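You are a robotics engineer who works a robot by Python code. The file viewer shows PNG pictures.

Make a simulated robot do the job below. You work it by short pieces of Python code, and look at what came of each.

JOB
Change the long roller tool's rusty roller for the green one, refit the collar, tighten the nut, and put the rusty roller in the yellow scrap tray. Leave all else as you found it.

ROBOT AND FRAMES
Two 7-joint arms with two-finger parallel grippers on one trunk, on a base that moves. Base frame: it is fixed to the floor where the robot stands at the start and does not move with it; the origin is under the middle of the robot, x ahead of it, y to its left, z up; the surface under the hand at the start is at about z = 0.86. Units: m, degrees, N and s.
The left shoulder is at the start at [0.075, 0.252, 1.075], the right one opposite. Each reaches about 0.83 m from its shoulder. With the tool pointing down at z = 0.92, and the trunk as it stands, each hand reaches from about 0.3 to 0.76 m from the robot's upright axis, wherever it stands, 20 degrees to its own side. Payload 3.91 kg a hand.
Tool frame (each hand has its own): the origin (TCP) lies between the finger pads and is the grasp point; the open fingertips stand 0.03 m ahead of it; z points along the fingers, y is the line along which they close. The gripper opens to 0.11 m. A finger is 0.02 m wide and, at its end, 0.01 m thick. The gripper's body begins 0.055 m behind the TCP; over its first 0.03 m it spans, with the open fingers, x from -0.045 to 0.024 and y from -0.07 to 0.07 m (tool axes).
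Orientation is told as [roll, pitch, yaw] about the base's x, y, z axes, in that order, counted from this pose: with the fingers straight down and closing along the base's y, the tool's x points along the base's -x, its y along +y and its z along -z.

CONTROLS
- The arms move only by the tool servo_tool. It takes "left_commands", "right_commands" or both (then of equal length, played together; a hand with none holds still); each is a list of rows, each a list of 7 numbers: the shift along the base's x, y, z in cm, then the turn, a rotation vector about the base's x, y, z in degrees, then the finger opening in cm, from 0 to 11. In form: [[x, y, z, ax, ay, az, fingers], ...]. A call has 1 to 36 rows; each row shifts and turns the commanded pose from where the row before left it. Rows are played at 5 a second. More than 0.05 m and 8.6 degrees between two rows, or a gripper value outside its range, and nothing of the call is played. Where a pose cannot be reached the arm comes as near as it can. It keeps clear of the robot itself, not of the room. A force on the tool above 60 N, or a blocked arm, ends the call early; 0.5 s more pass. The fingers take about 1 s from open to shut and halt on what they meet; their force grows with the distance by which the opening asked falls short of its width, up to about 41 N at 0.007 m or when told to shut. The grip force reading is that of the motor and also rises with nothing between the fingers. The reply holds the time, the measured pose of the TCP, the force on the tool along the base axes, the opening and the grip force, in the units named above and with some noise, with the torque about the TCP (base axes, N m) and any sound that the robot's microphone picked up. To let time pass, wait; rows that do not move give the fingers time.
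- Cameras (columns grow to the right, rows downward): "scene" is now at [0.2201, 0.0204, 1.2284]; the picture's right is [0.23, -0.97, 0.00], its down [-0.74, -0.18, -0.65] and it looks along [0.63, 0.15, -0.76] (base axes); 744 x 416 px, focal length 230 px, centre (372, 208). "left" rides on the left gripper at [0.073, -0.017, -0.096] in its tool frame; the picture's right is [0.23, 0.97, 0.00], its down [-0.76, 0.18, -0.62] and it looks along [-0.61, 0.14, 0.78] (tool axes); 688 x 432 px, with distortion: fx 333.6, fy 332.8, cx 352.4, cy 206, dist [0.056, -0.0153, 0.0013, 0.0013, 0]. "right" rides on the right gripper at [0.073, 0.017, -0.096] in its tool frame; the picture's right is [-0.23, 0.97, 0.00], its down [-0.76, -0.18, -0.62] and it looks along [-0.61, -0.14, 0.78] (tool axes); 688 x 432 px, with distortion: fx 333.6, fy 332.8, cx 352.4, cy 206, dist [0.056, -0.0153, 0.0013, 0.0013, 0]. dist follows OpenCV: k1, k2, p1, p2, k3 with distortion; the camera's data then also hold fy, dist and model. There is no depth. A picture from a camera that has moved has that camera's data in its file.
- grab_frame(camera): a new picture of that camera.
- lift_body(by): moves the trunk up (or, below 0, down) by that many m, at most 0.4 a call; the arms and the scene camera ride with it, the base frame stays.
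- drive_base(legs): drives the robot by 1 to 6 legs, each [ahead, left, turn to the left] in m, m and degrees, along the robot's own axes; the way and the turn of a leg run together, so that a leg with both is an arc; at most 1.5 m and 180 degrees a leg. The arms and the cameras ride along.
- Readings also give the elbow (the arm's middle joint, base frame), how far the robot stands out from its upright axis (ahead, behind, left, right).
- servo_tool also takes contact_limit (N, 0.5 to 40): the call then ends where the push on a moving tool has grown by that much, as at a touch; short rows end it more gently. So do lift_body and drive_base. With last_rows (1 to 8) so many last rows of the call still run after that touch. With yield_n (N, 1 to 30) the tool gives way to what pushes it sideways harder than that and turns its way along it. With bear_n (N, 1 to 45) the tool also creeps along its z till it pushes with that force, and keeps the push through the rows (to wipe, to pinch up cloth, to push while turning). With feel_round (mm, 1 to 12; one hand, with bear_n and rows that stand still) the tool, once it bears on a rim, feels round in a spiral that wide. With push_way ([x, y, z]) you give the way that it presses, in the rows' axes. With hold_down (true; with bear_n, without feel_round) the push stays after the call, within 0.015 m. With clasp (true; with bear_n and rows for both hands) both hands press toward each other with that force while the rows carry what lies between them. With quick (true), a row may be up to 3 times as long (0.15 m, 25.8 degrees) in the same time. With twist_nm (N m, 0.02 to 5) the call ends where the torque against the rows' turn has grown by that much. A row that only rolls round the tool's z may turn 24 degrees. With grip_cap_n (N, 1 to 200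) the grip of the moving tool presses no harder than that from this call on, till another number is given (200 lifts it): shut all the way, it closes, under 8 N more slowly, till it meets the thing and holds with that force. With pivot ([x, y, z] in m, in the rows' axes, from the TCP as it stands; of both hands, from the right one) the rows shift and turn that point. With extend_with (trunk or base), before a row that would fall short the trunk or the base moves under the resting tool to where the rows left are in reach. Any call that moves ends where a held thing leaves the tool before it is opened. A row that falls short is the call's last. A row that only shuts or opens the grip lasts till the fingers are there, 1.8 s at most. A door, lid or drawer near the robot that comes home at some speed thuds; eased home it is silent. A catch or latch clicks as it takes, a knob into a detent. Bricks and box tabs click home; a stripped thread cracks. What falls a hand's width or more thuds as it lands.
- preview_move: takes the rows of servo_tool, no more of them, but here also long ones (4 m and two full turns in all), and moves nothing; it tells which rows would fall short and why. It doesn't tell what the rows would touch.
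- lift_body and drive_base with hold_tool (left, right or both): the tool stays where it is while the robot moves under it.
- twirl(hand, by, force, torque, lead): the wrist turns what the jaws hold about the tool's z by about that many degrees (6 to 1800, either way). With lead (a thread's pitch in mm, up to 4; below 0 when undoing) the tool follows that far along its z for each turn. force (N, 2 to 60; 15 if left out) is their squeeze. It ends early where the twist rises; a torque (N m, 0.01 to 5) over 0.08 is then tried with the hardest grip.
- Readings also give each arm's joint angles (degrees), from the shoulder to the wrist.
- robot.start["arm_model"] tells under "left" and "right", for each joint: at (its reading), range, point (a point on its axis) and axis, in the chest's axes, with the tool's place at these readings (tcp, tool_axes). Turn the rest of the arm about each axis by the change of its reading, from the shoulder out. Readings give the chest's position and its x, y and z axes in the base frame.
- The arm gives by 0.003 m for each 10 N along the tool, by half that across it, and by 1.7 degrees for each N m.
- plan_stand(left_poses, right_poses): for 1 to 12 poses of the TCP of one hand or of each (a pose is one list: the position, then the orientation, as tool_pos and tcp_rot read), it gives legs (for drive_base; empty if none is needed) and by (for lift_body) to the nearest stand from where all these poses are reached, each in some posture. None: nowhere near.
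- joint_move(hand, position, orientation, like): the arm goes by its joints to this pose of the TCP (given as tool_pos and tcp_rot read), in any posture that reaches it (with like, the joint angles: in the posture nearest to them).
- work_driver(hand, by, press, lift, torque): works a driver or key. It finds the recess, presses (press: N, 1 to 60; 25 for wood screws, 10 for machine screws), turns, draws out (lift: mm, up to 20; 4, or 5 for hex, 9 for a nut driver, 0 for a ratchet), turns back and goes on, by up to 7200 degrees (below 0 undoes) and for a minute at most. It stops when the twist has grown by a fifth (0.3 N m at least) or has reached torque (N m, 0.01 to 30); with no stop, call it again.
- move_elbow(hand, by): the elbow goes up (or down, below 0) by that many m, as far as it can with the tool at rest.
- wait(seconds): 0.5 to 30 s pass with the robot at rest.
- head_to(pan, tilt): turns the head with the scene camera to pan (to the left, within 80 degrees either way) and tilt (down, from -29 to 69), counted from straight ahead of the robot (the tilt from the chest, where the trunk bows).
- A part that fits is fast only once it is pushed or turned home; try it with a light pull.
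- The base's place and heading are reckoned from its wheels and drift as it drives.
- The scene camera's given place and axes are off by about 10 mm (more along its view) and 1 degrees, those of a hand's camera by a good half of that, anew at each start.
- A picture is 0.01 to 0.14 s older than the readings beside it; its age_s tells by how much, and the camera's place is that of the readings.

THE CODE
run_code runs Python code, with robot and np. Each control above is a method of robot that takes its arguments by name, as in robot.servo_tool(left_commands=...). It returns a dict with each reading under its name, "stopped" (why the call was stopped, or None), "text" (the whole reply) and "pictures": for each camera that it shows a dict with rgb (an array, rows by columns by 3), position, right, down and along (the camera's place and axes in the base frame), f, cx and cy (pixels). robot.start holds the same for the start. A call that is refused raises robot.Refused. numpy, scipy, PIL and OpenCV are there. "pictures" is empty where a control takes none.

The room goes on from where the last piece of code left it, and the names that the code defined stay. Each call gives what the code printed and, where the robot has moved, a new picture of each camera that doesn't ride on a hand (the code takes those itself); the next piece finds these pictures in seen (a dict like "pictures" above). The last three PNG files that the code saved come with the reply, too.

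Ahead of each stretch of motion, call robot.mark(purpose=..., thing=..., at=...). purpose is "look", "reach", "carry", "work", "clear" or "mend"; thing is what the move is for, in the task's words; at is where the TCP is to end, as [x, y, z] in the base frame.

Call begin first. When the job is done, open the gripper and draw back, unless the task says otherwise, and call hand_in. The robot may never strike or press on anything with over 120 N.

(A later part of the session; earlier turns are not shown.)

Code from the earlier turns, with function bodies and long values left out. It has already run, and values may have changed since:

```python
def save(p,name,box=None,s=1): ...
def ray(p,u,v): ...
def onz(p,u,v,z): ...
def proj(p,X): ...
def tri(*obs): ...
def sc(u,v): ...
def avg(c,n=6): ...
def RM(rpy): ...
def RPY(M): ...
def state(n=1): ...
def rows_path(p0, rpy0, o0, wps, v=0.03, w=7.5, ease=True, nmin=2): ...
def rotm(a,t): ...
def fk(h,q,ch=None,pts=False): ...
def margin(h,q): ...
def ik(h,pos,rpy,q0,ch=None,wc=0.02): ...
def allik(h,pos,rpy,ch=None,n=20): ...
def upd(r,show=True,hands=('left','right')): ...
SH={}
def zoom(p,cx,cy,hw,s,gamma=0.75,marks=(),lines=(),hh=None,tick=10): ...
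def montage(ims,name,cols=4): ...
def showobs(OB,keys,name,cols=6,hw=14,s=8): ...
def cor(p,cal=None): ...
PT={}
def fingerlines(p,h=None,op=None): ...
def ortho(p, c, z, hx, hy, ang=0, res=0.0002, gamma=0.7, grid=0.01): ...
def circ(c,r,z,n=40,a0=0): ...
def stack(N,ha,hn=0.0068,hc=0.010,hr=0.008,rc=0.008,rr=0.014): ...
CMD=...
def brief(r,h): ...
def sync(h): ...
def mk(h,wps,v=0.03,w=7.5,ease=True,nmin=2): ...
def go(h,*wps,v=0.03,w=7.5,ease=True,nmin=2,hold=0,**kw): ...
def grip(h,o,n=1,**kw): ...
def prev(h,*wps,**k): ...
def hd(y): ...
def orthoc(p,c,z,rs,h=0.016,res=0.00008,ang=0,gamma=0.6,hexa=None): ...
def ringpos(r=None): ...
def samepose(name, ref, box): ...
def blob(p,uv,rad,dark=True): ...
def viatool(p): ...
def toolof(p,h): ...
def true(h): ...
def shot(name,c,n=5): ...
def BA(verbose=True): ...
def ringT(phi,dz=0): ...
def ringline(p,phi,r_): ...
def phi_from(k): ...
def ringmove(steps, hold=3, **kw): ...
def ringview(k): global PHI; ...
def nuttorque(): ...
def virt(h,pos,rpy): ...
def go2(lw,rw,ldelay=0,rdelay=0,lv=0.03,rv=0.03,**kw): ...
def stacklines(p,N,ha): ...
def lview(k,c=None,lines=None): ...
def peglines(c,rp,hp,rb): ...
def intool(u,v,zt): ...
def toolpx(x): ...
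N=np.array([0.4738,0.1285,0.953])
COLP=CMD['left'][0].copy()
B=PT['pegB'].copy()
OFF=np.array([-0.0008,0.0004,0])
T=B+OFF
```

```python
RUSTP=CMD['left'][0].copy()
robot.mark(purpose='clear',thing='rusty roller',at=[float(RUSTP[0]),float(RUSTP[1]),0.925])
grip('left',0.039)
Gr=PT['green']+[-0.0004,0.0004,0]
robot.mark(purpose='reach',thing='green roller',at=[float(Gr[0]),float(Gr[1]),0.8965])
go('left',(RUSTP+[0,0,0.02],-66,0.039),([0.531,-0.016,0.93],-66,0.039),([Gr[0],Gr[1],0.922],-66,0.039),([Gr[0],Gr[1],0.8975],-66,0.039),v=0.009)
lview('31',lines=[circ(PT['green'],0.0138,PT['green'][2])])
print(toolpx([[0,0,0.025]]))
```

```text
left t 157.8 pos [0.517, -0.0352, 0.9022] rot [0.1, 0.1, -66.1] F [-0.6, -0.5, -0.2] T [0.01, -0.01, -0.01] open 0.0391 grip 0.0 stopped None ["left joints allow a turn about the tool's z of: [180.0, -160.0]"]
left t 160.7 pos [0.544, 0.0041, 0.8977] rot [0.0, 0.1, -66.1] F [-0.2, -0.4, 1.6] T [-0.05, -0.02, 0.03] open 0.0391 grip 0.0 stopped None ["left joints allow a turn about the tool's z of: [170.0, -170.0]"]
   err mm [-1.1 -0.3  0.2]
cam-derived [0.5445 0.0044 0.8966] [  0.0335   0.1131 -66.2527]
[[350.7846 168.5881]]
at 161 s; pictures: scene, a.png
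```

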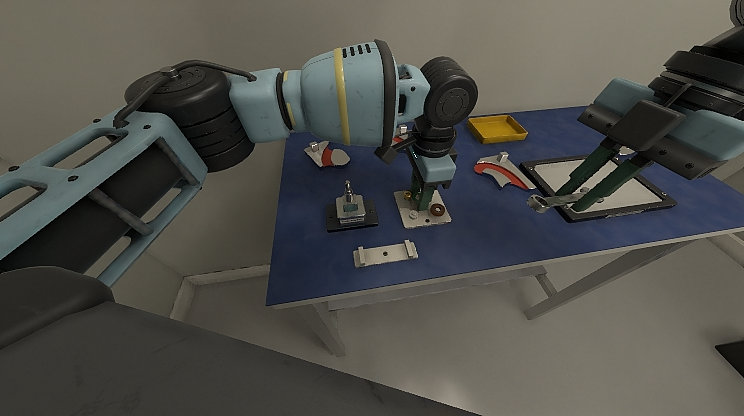

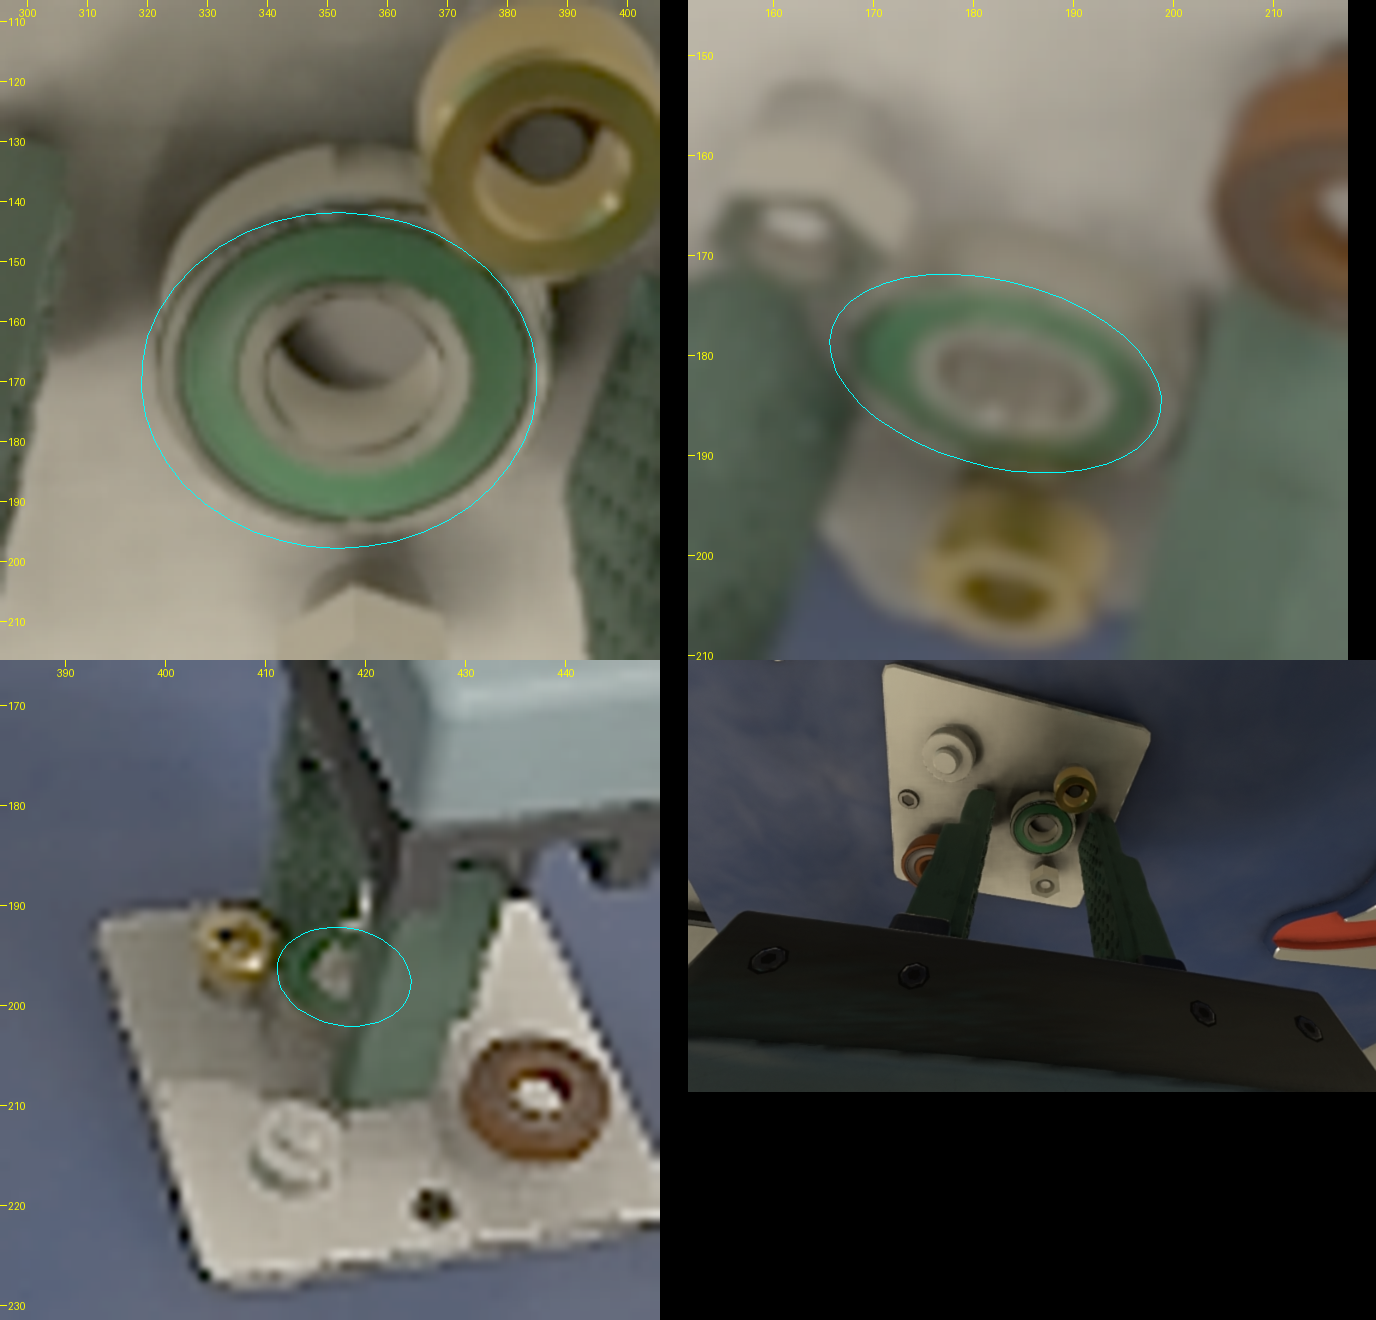

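```python
d=intool(354.5,168.5,0.025); print(d); d[2]=0
T=CMD['left'][0]+RM((0,0,-66))@d
go('left',(T,-66,0.035),v=0.002,ease=False)
r=grip('left',0.0); shot('L32','left')
if 0.025<r['left_opening']<0.029:
    robot.mark(purpose='carry',thing='green roller',at=[float(N[0]),float(N[1]),0.9635])
    go('left',(T+[0,-0.0012,0.004],-66,0),(T+[0,-0.0015,0.03],-66,0),([0.525,0.04,0.995],-66,0),([N[0]+0.004,N[1]-0.008,1.006],-66,0),([N[0],N[1],0.9965],-66,0),v=0.014)
lview('33')
montage([zoom(SH[k],351,150,55,6,gamma=0.6) for k in ['L28','L33']],'b.png',2)
```

```text
[0.0004 0.0015 0.025 ]
left t 161.6 pos [0.5464, 0.0037, 0.8985] rot [0.0, 0.1, -66.1] F [0.4, -0.1, -0.1] T [0.0, -0.03, 0.02] open 0.0362 grip 0.1 stopped None ["left joints allow a turn about the tool's z of: [170.0, -170.0]"]
   err mm [ 0.1 -1.7  1. ]
left t 162.4 pos [0.5465, 0.0036, 0.8984] rot [0.0, 0.1, -66.1] F [0.5, -0.3, -0.2] T [0.02, -0.03, 0.01] open 0.0267 grip 19.0 stopped None ["left joints allow a turn about the tool's z of: [170.0, -170.0]"]
left t 166.5 pos [0.4744, 0.1291, 0.9982] rot [0.0, 0.1, -66.1] F [0.2, -0.3, -0.7] T [-0.03, -0.01, -0.01] open 0.0267 grip 18.4 stopped None ["left joints allow a turn about the tool's z of: [180.0, -180.0]"]
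   err mm [0.6 0.6 1.7]
cam-derived [0.4736 0.1294 0.9973] [ -0.0597   0.1628 -66.194 ]
at 166 s; pictures: scene, a.png, b.png
```

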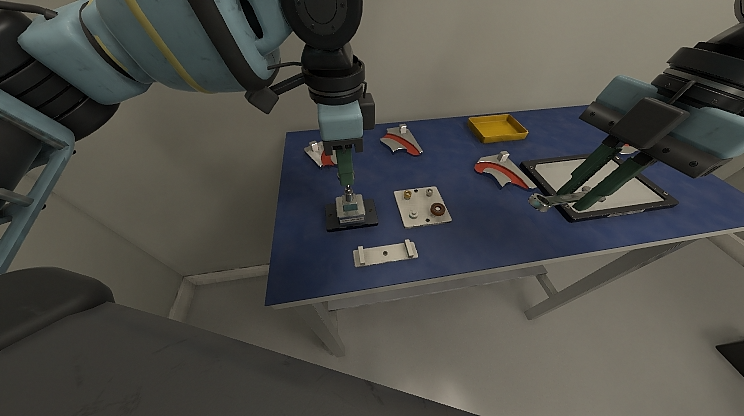

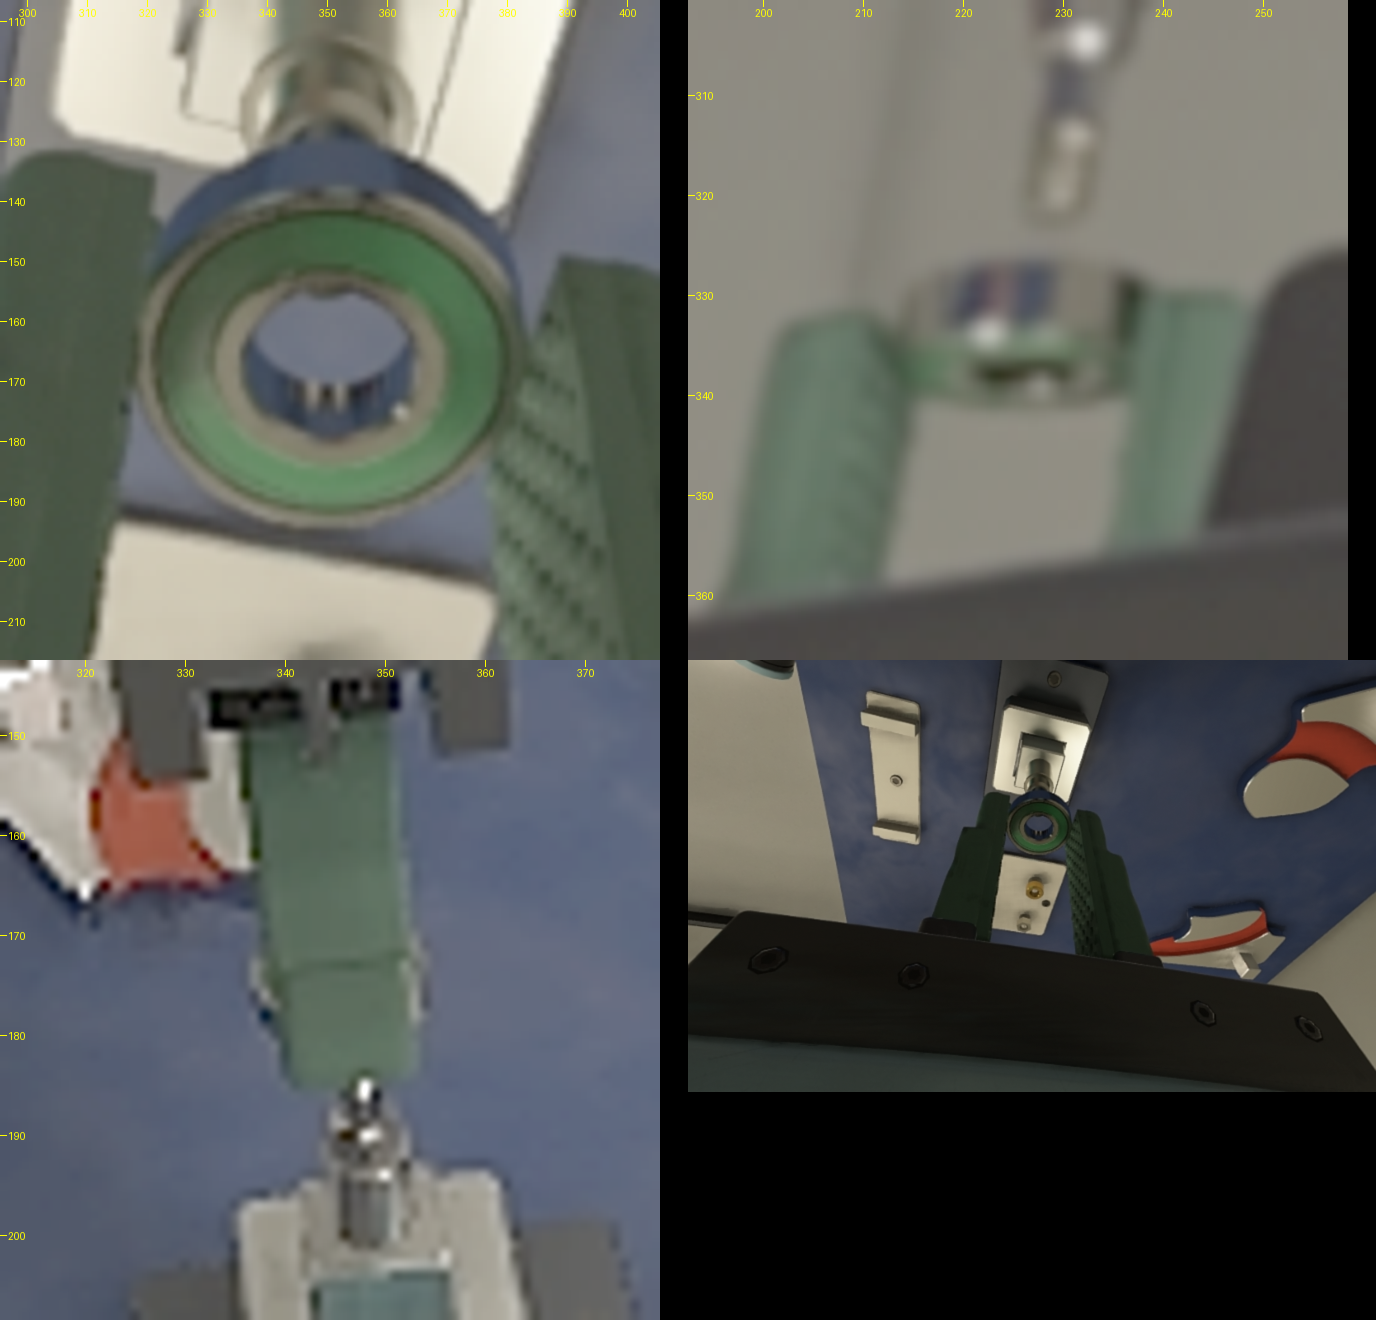

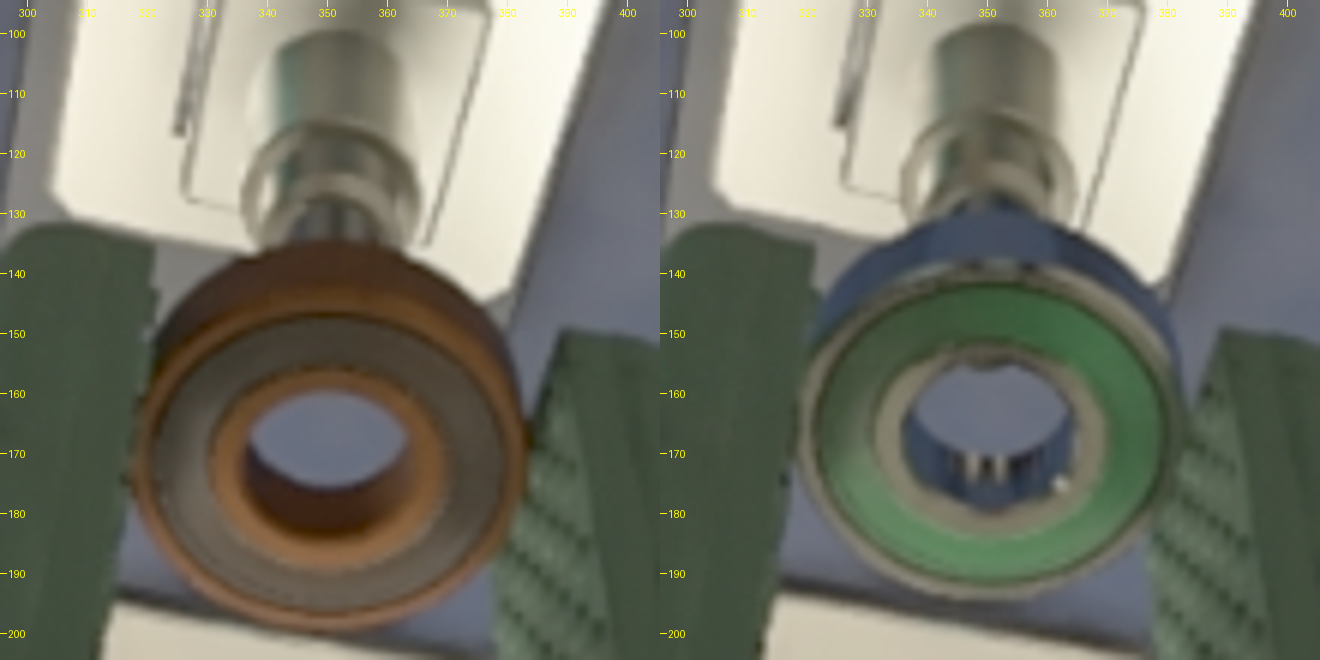

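```python
T=CMD['left'][0]+RM((0,0,-66))@np.array([-0.0005,-0.0003,0])
r=go('left',([T[0],T[1],0.993],-66,0),([T[0],T[1],0.976],-66,0),v=0.004,ease=False,contact_limit=4)
if not r['stopped']:
    shot('L34','left')
    r=go('left',([T[0],T[1],0.9615],-66,0),v=0.002,ease=False,contact_limit=5)
lview('35')
montage([zoom(SH[k],351,165,50,5,gamma=0.6) for k in ['L27','L34','L35']]+[zoom(SH[k],230,305,25,10,gamma=0.6) for k in ['R26','R35']],'b.png',3)
```

```text
left t 168.1 pos [0.4729, 0.1284, 0.9773] rot [0.0, 0.1, -66.1] F [0.1, 0.5, 0.2] T [-0.01, -0.03, 0.03] open 0.0267 grip 18.4 stopped None ["left joints allow a turn about the tool's z of: [180.0, -180.0]"]
   err mm [-0.8  0.5  1.3]
left t 169.9 pos [0.4726, 0.1282, 0.964] rot [0.1, 0.1, -66.1] F [0.4, -0.1, 2.3] T [0.02, -0.04, 0.06] open 0.0267 grip 18.5 stopped None ["left joints allow a turn about the tool's z of: [180.0, -160.0]"]
   err mm [-1.1  0.3  2.5]
cam-derived [0.4743 0.1278 0.9641] [  0.0878   0.0763 -66.1914]
at 170 s; pictures: scene, a.png, b.png
```

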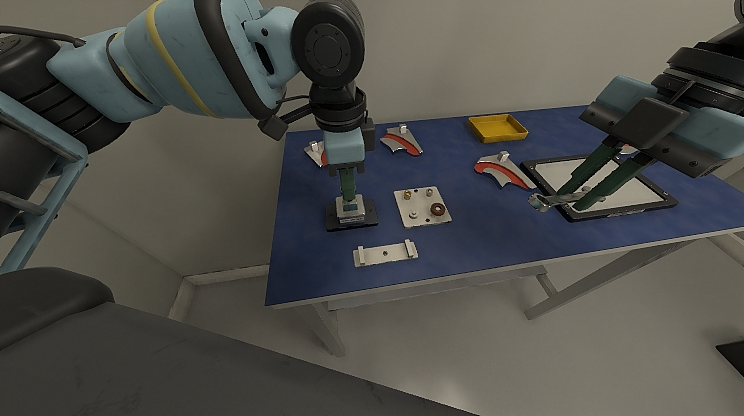

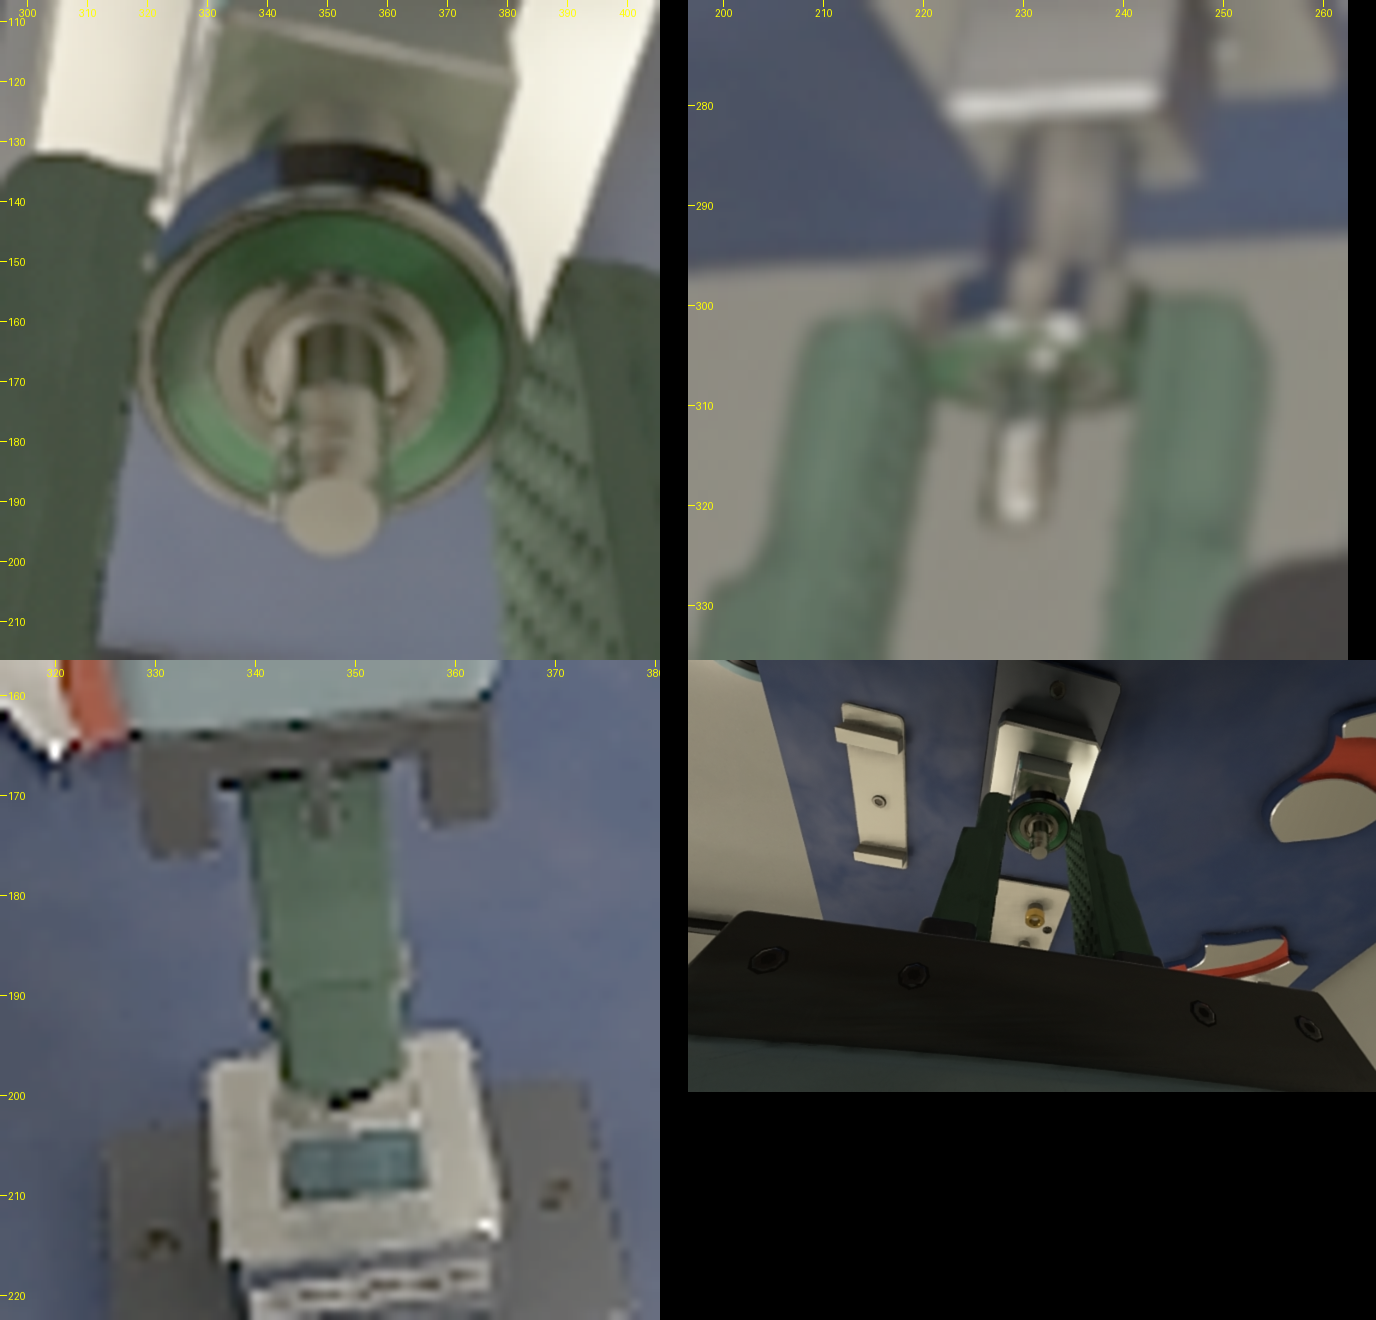

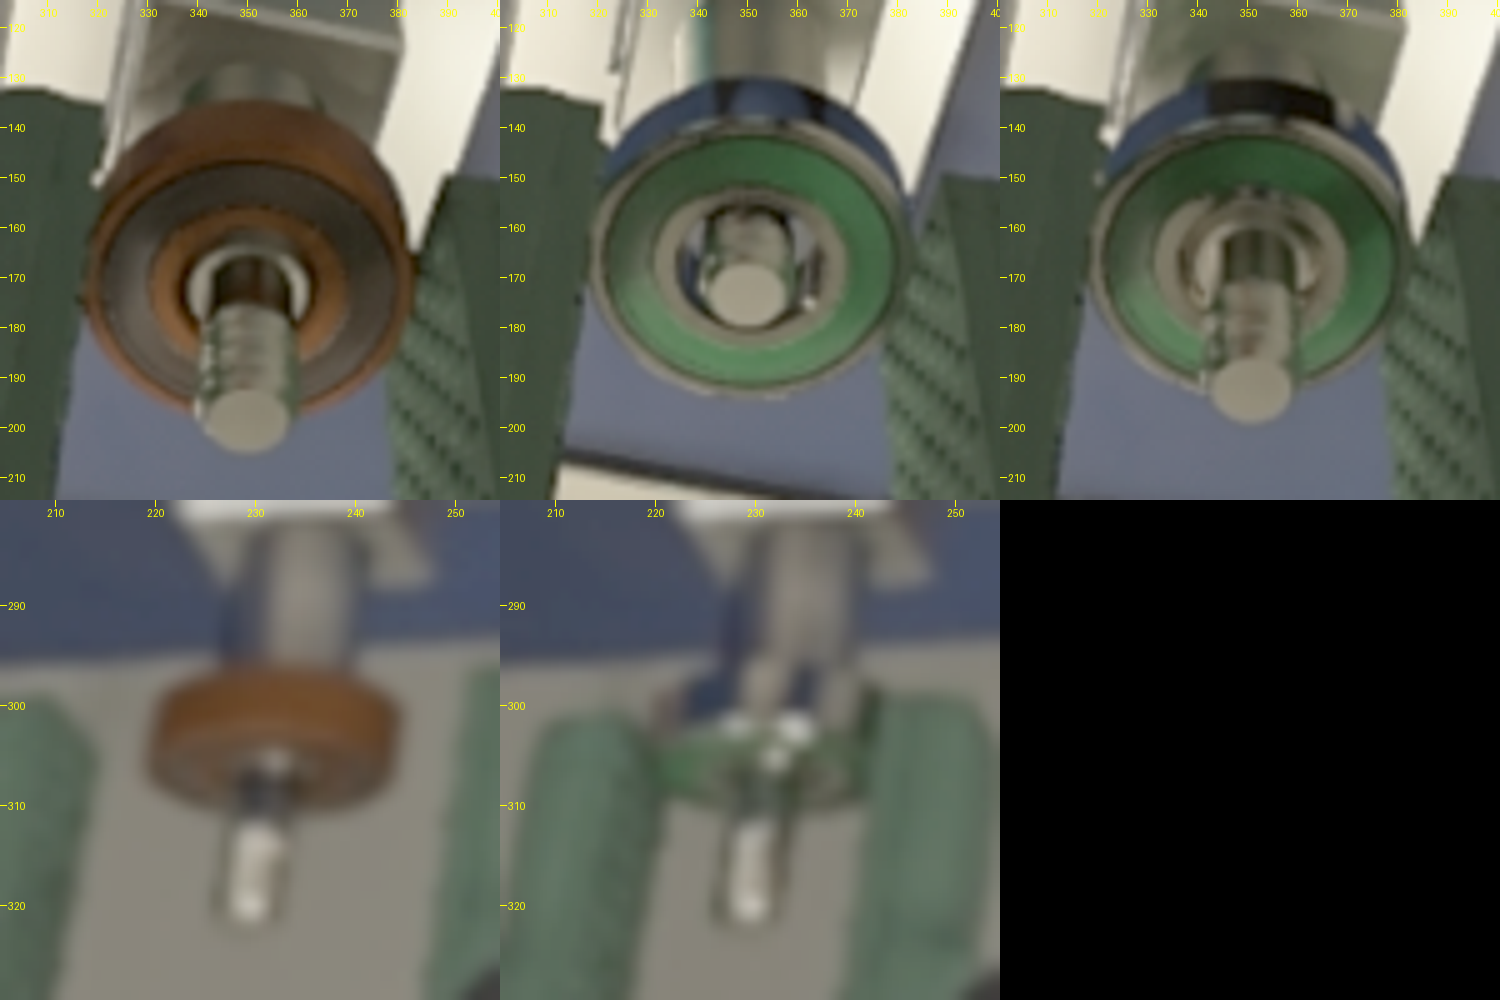

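```python
robot.mark(purpose='clear',thing='green roller',at=[float(T[0]),float(T[1]),1.0])
grip('left',0.04); shot('L36','left')
robot.mark(purpose='reach',thing='collar',at=list(map(float,COLP)))
go('left',([T[0],T[1],1.0],-66,0.04),([0.505,0.085,0.998],-67,0.034),([COLP[0],COLP[1],0.95],-70,0.03),(COLP+[0,0,0.018],-70,0.03),(COLP+[0,0,-0.0008],-70,0.03),v=0.018)
lview('37')
montage([zoom(SH[k],351,165,50,5,gamma=0.6) for k in ['L36','L25','L37']],'b.png',3)
```

```text
left t 170.5 pos [0.4741, 0.1286, 0.9635] rot [0.1, 0.1, -66.1] F [-0.8, -0.3, -0.2] T [0.0, -0.02, 0.02] open 0.0399 grip 0.1 stopped None ["left joints allow a turn about the tool's z of: [180.0, -160.0]"]
left t 173.8 pos [0.5431, 0.0269, 0.9065] rot [-0.2, 0.1, -69.9] F [0.1, 0.3, -0.8] T [0.0, 0.0, 0.02] open 0.0318 grip 0.0 stopped None ["left joints allow a turn about the tool's z of: [170.0, -170.0]"]
   err mm [ 0.2 -0.4  1.9]
cam-derived [0.5435 0.0275 0.9069] [ -0.077    0.0327 -69.8139]
at 174 s; pictures: scene, a.png, b.png
```

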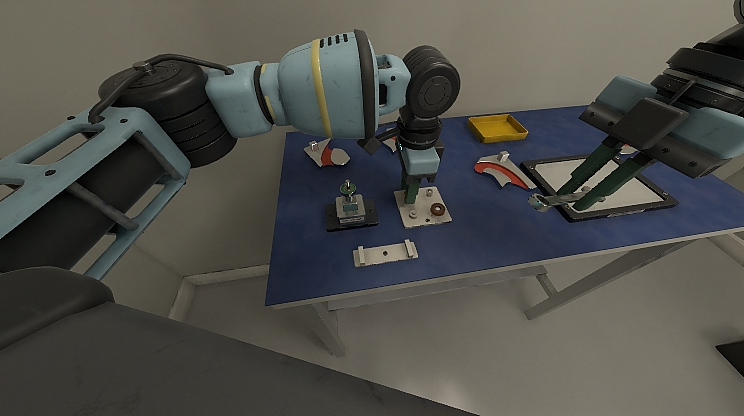

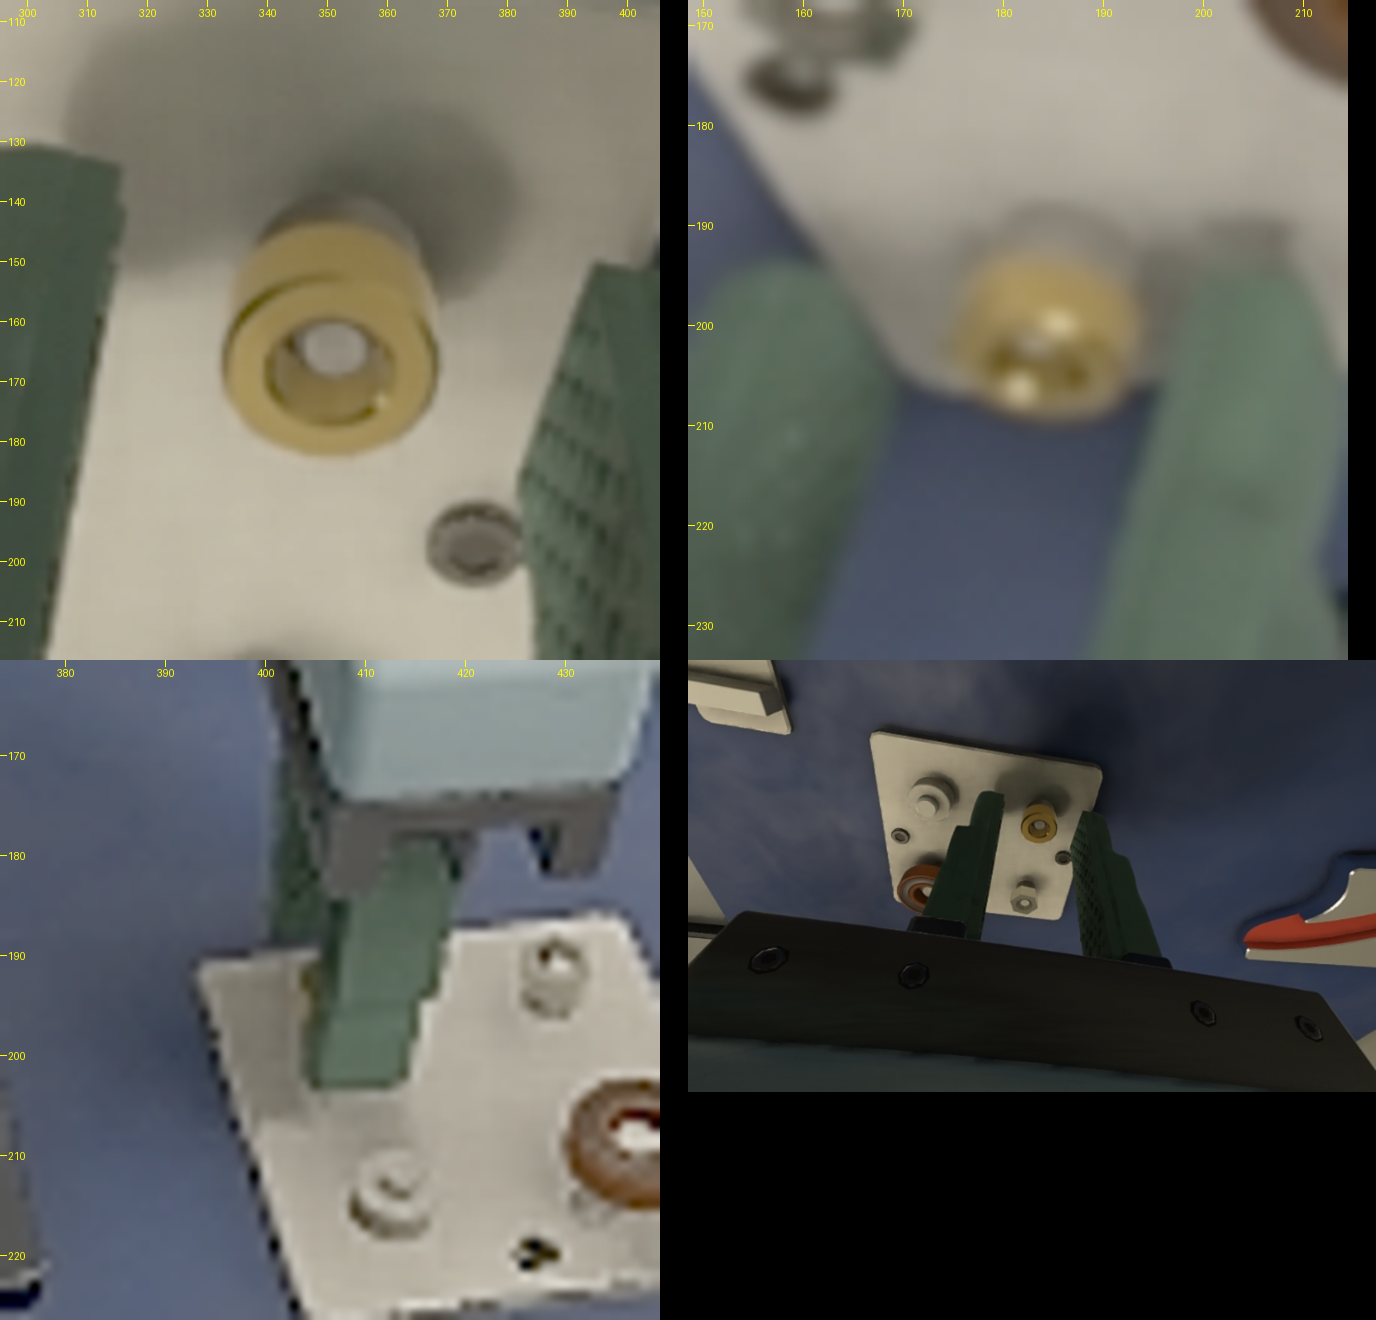

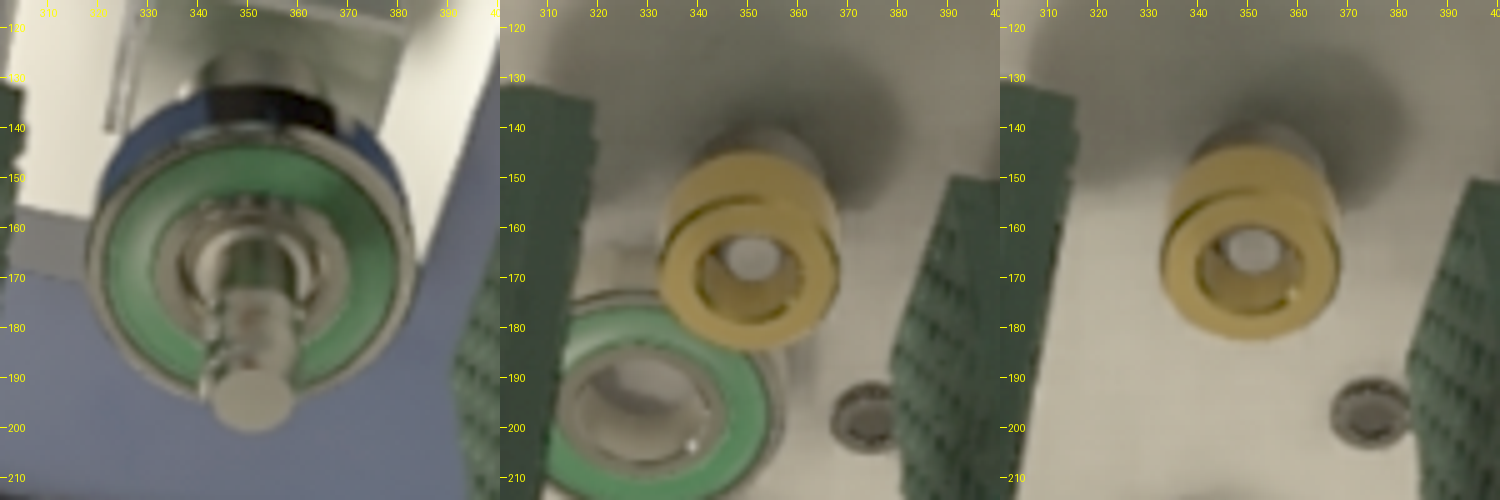

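```python
r=grip('left',0.0)
if 0.013<r['left_opening']<0.017:
    robot.mark(purpose='carry',thing='collar',at=[float(N[0]),float(N[1]),0.971])
    go('left',(COLP+[0,0,0.025],-70,0),([0.525,0.055,0.995],-65,0),([N[0]+0.004,N[1]-0.008,1.005],-60,0),([N[0],N[1],0.9945],-60,0),v=0.016)
lview('38')
montage([zoom(SH[k],351,148,40,7,gamma=0.6) for k in ['L22','L38']]+[zoom(SH[k],228,320,28,10,gamma=0.6) for k in ['R22','R38']],'b.png',2)
```

```text
left t 175.1 pos [0.5428, 0.0269, 0.9067] rot [-0.1, 0.2, -69.7] F [-0.5, 0.9, 0.1] T [-0.05, -0.01, 0.02] open 0.0145 grip 21.0 stopped None ["left joints allow a turn about the tool's z of: [170.0, -170.0]"]
left t 178.6 pos [0.4722, 0.1293, 0.9958] rot [-0.1, -0.1, -60.0] F [1.1, -0.1, -0.2] T [-0.03, 0.01, -0.03] open 0.0145 grip 20.2 stopped None ["left joints allow a turn about the tool's z of: [180.0, -160.0]"]
   err mm [-1.6  0.8  1.3]
cam-derived [0.4737 0.129  0.9947] [ -0.2118   0.0135 -60.0021]
at 179 s; pictures: scene, a.png, b.png
```

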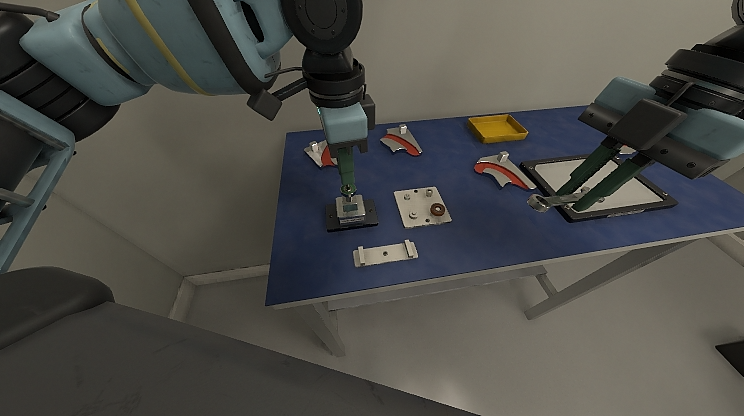

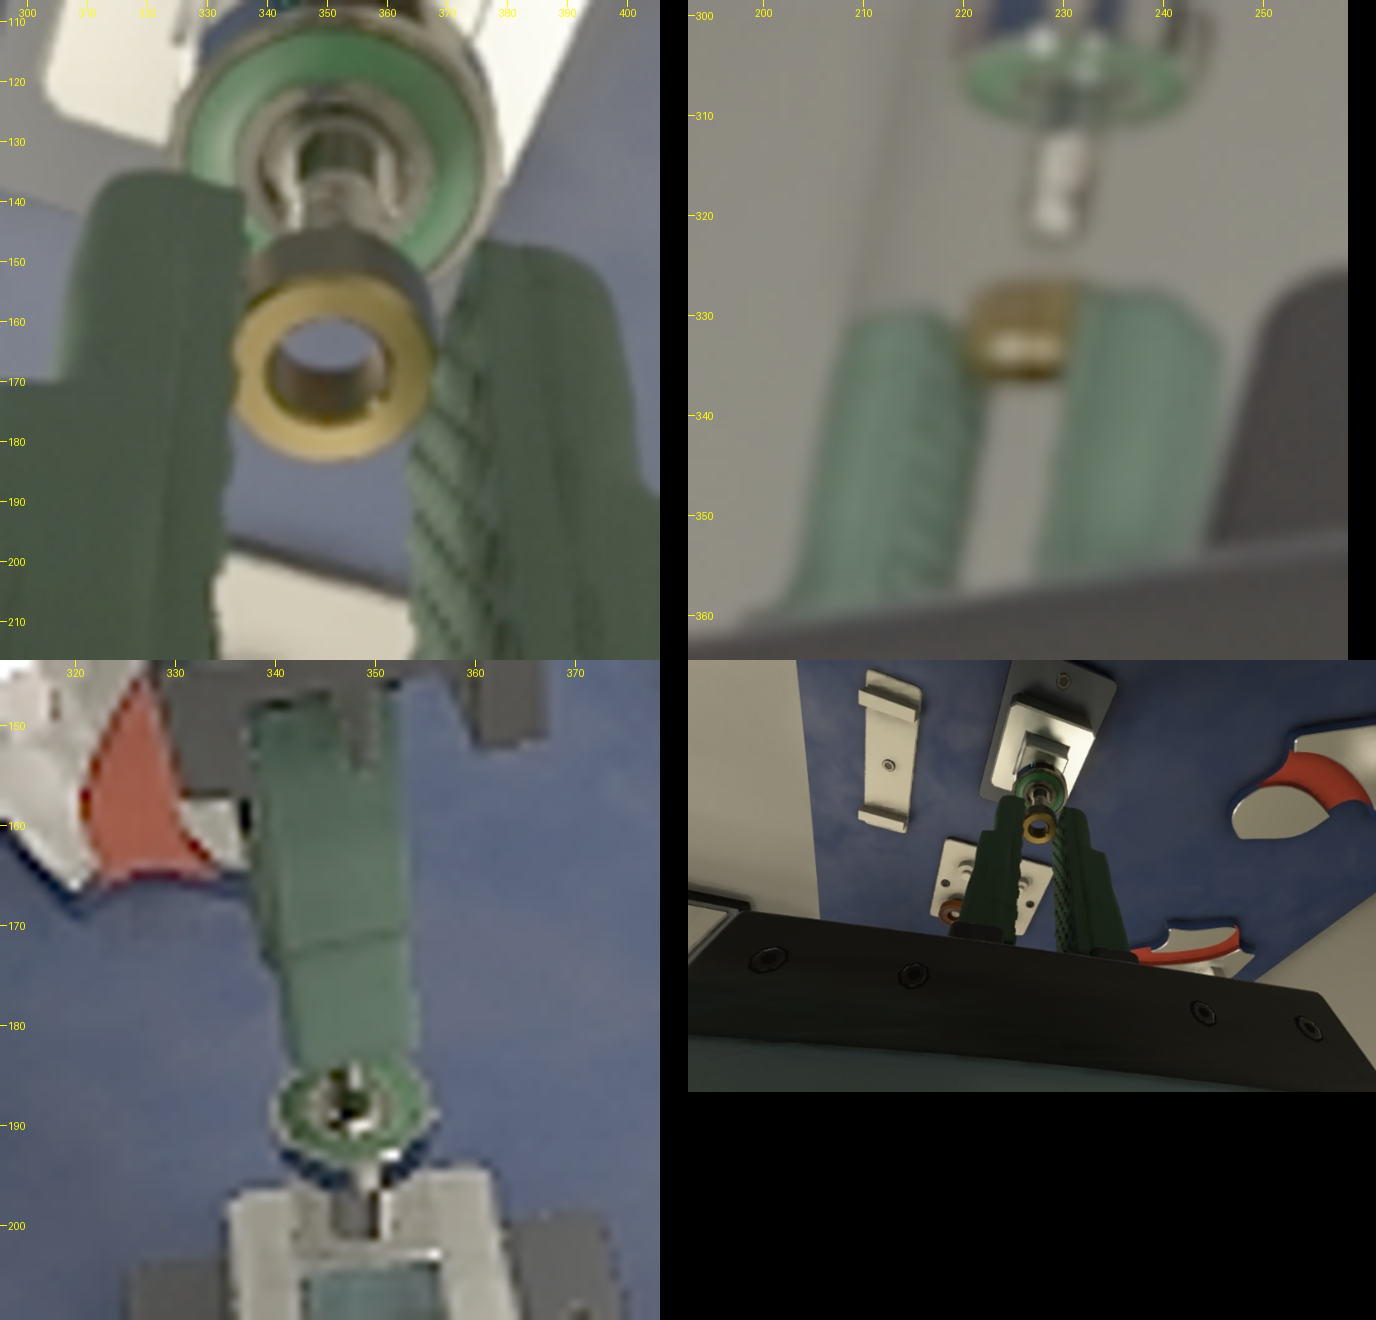

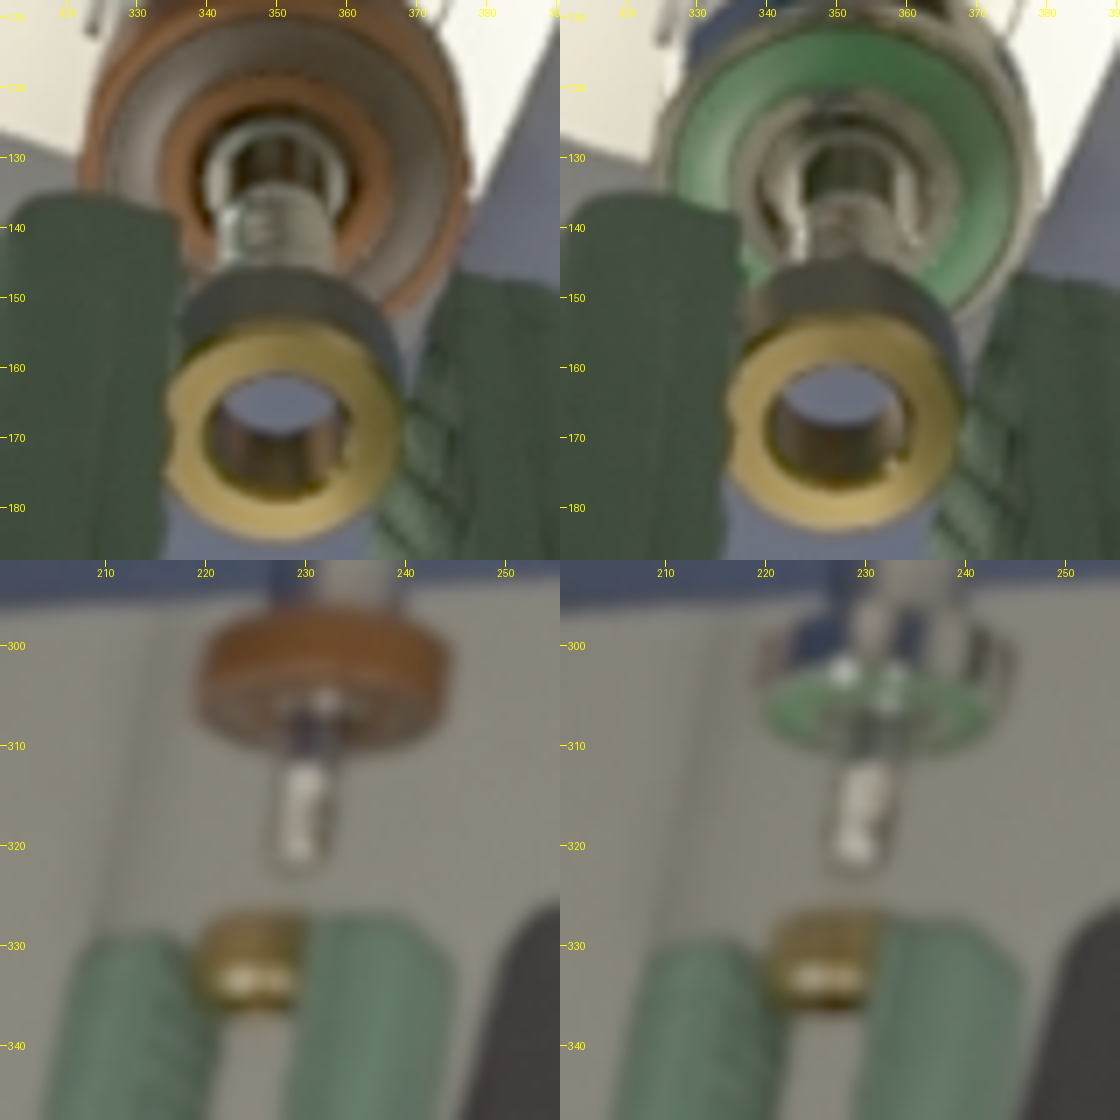

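```python
T=CMD['left'][0]+RM((0,0,-60))@np.array([-0.0003,0.0003,0])
r=go('left',([T[0],T[1],0.992],-60,0),([T[0],T[1],0.9695],-60,0),v=0.002,ease=False,contact_limit=4)
lview('39')
montage([zoom(SH[k],351,165,40,7,gamma=0.6) for k in ['L21','L39']]+[zoom(SH[k],230,310,28,10,gamma=0.6) for k in ['R20','R39']],'b.png',2)
```

```text
left t 181.6 pos [0.4734, 0.1295, 0.9725] rot [-0.1, -0.2, -60.0] F [0.4, 0.8, 2.3] T [0.06, -0.02, 0.02] open 0.0145 grip 20.6 stopped None ["left joints allow a turn about the tool's z of: [180.0, -160.0]"]
   err mm [-0.8  1.1  3. ]
cam-derived [0.4734 0.1295 0.9722] [ -0.1208   0.0347 -59.9547]
at 182 s; pictures: scene, a.png, b.png
```

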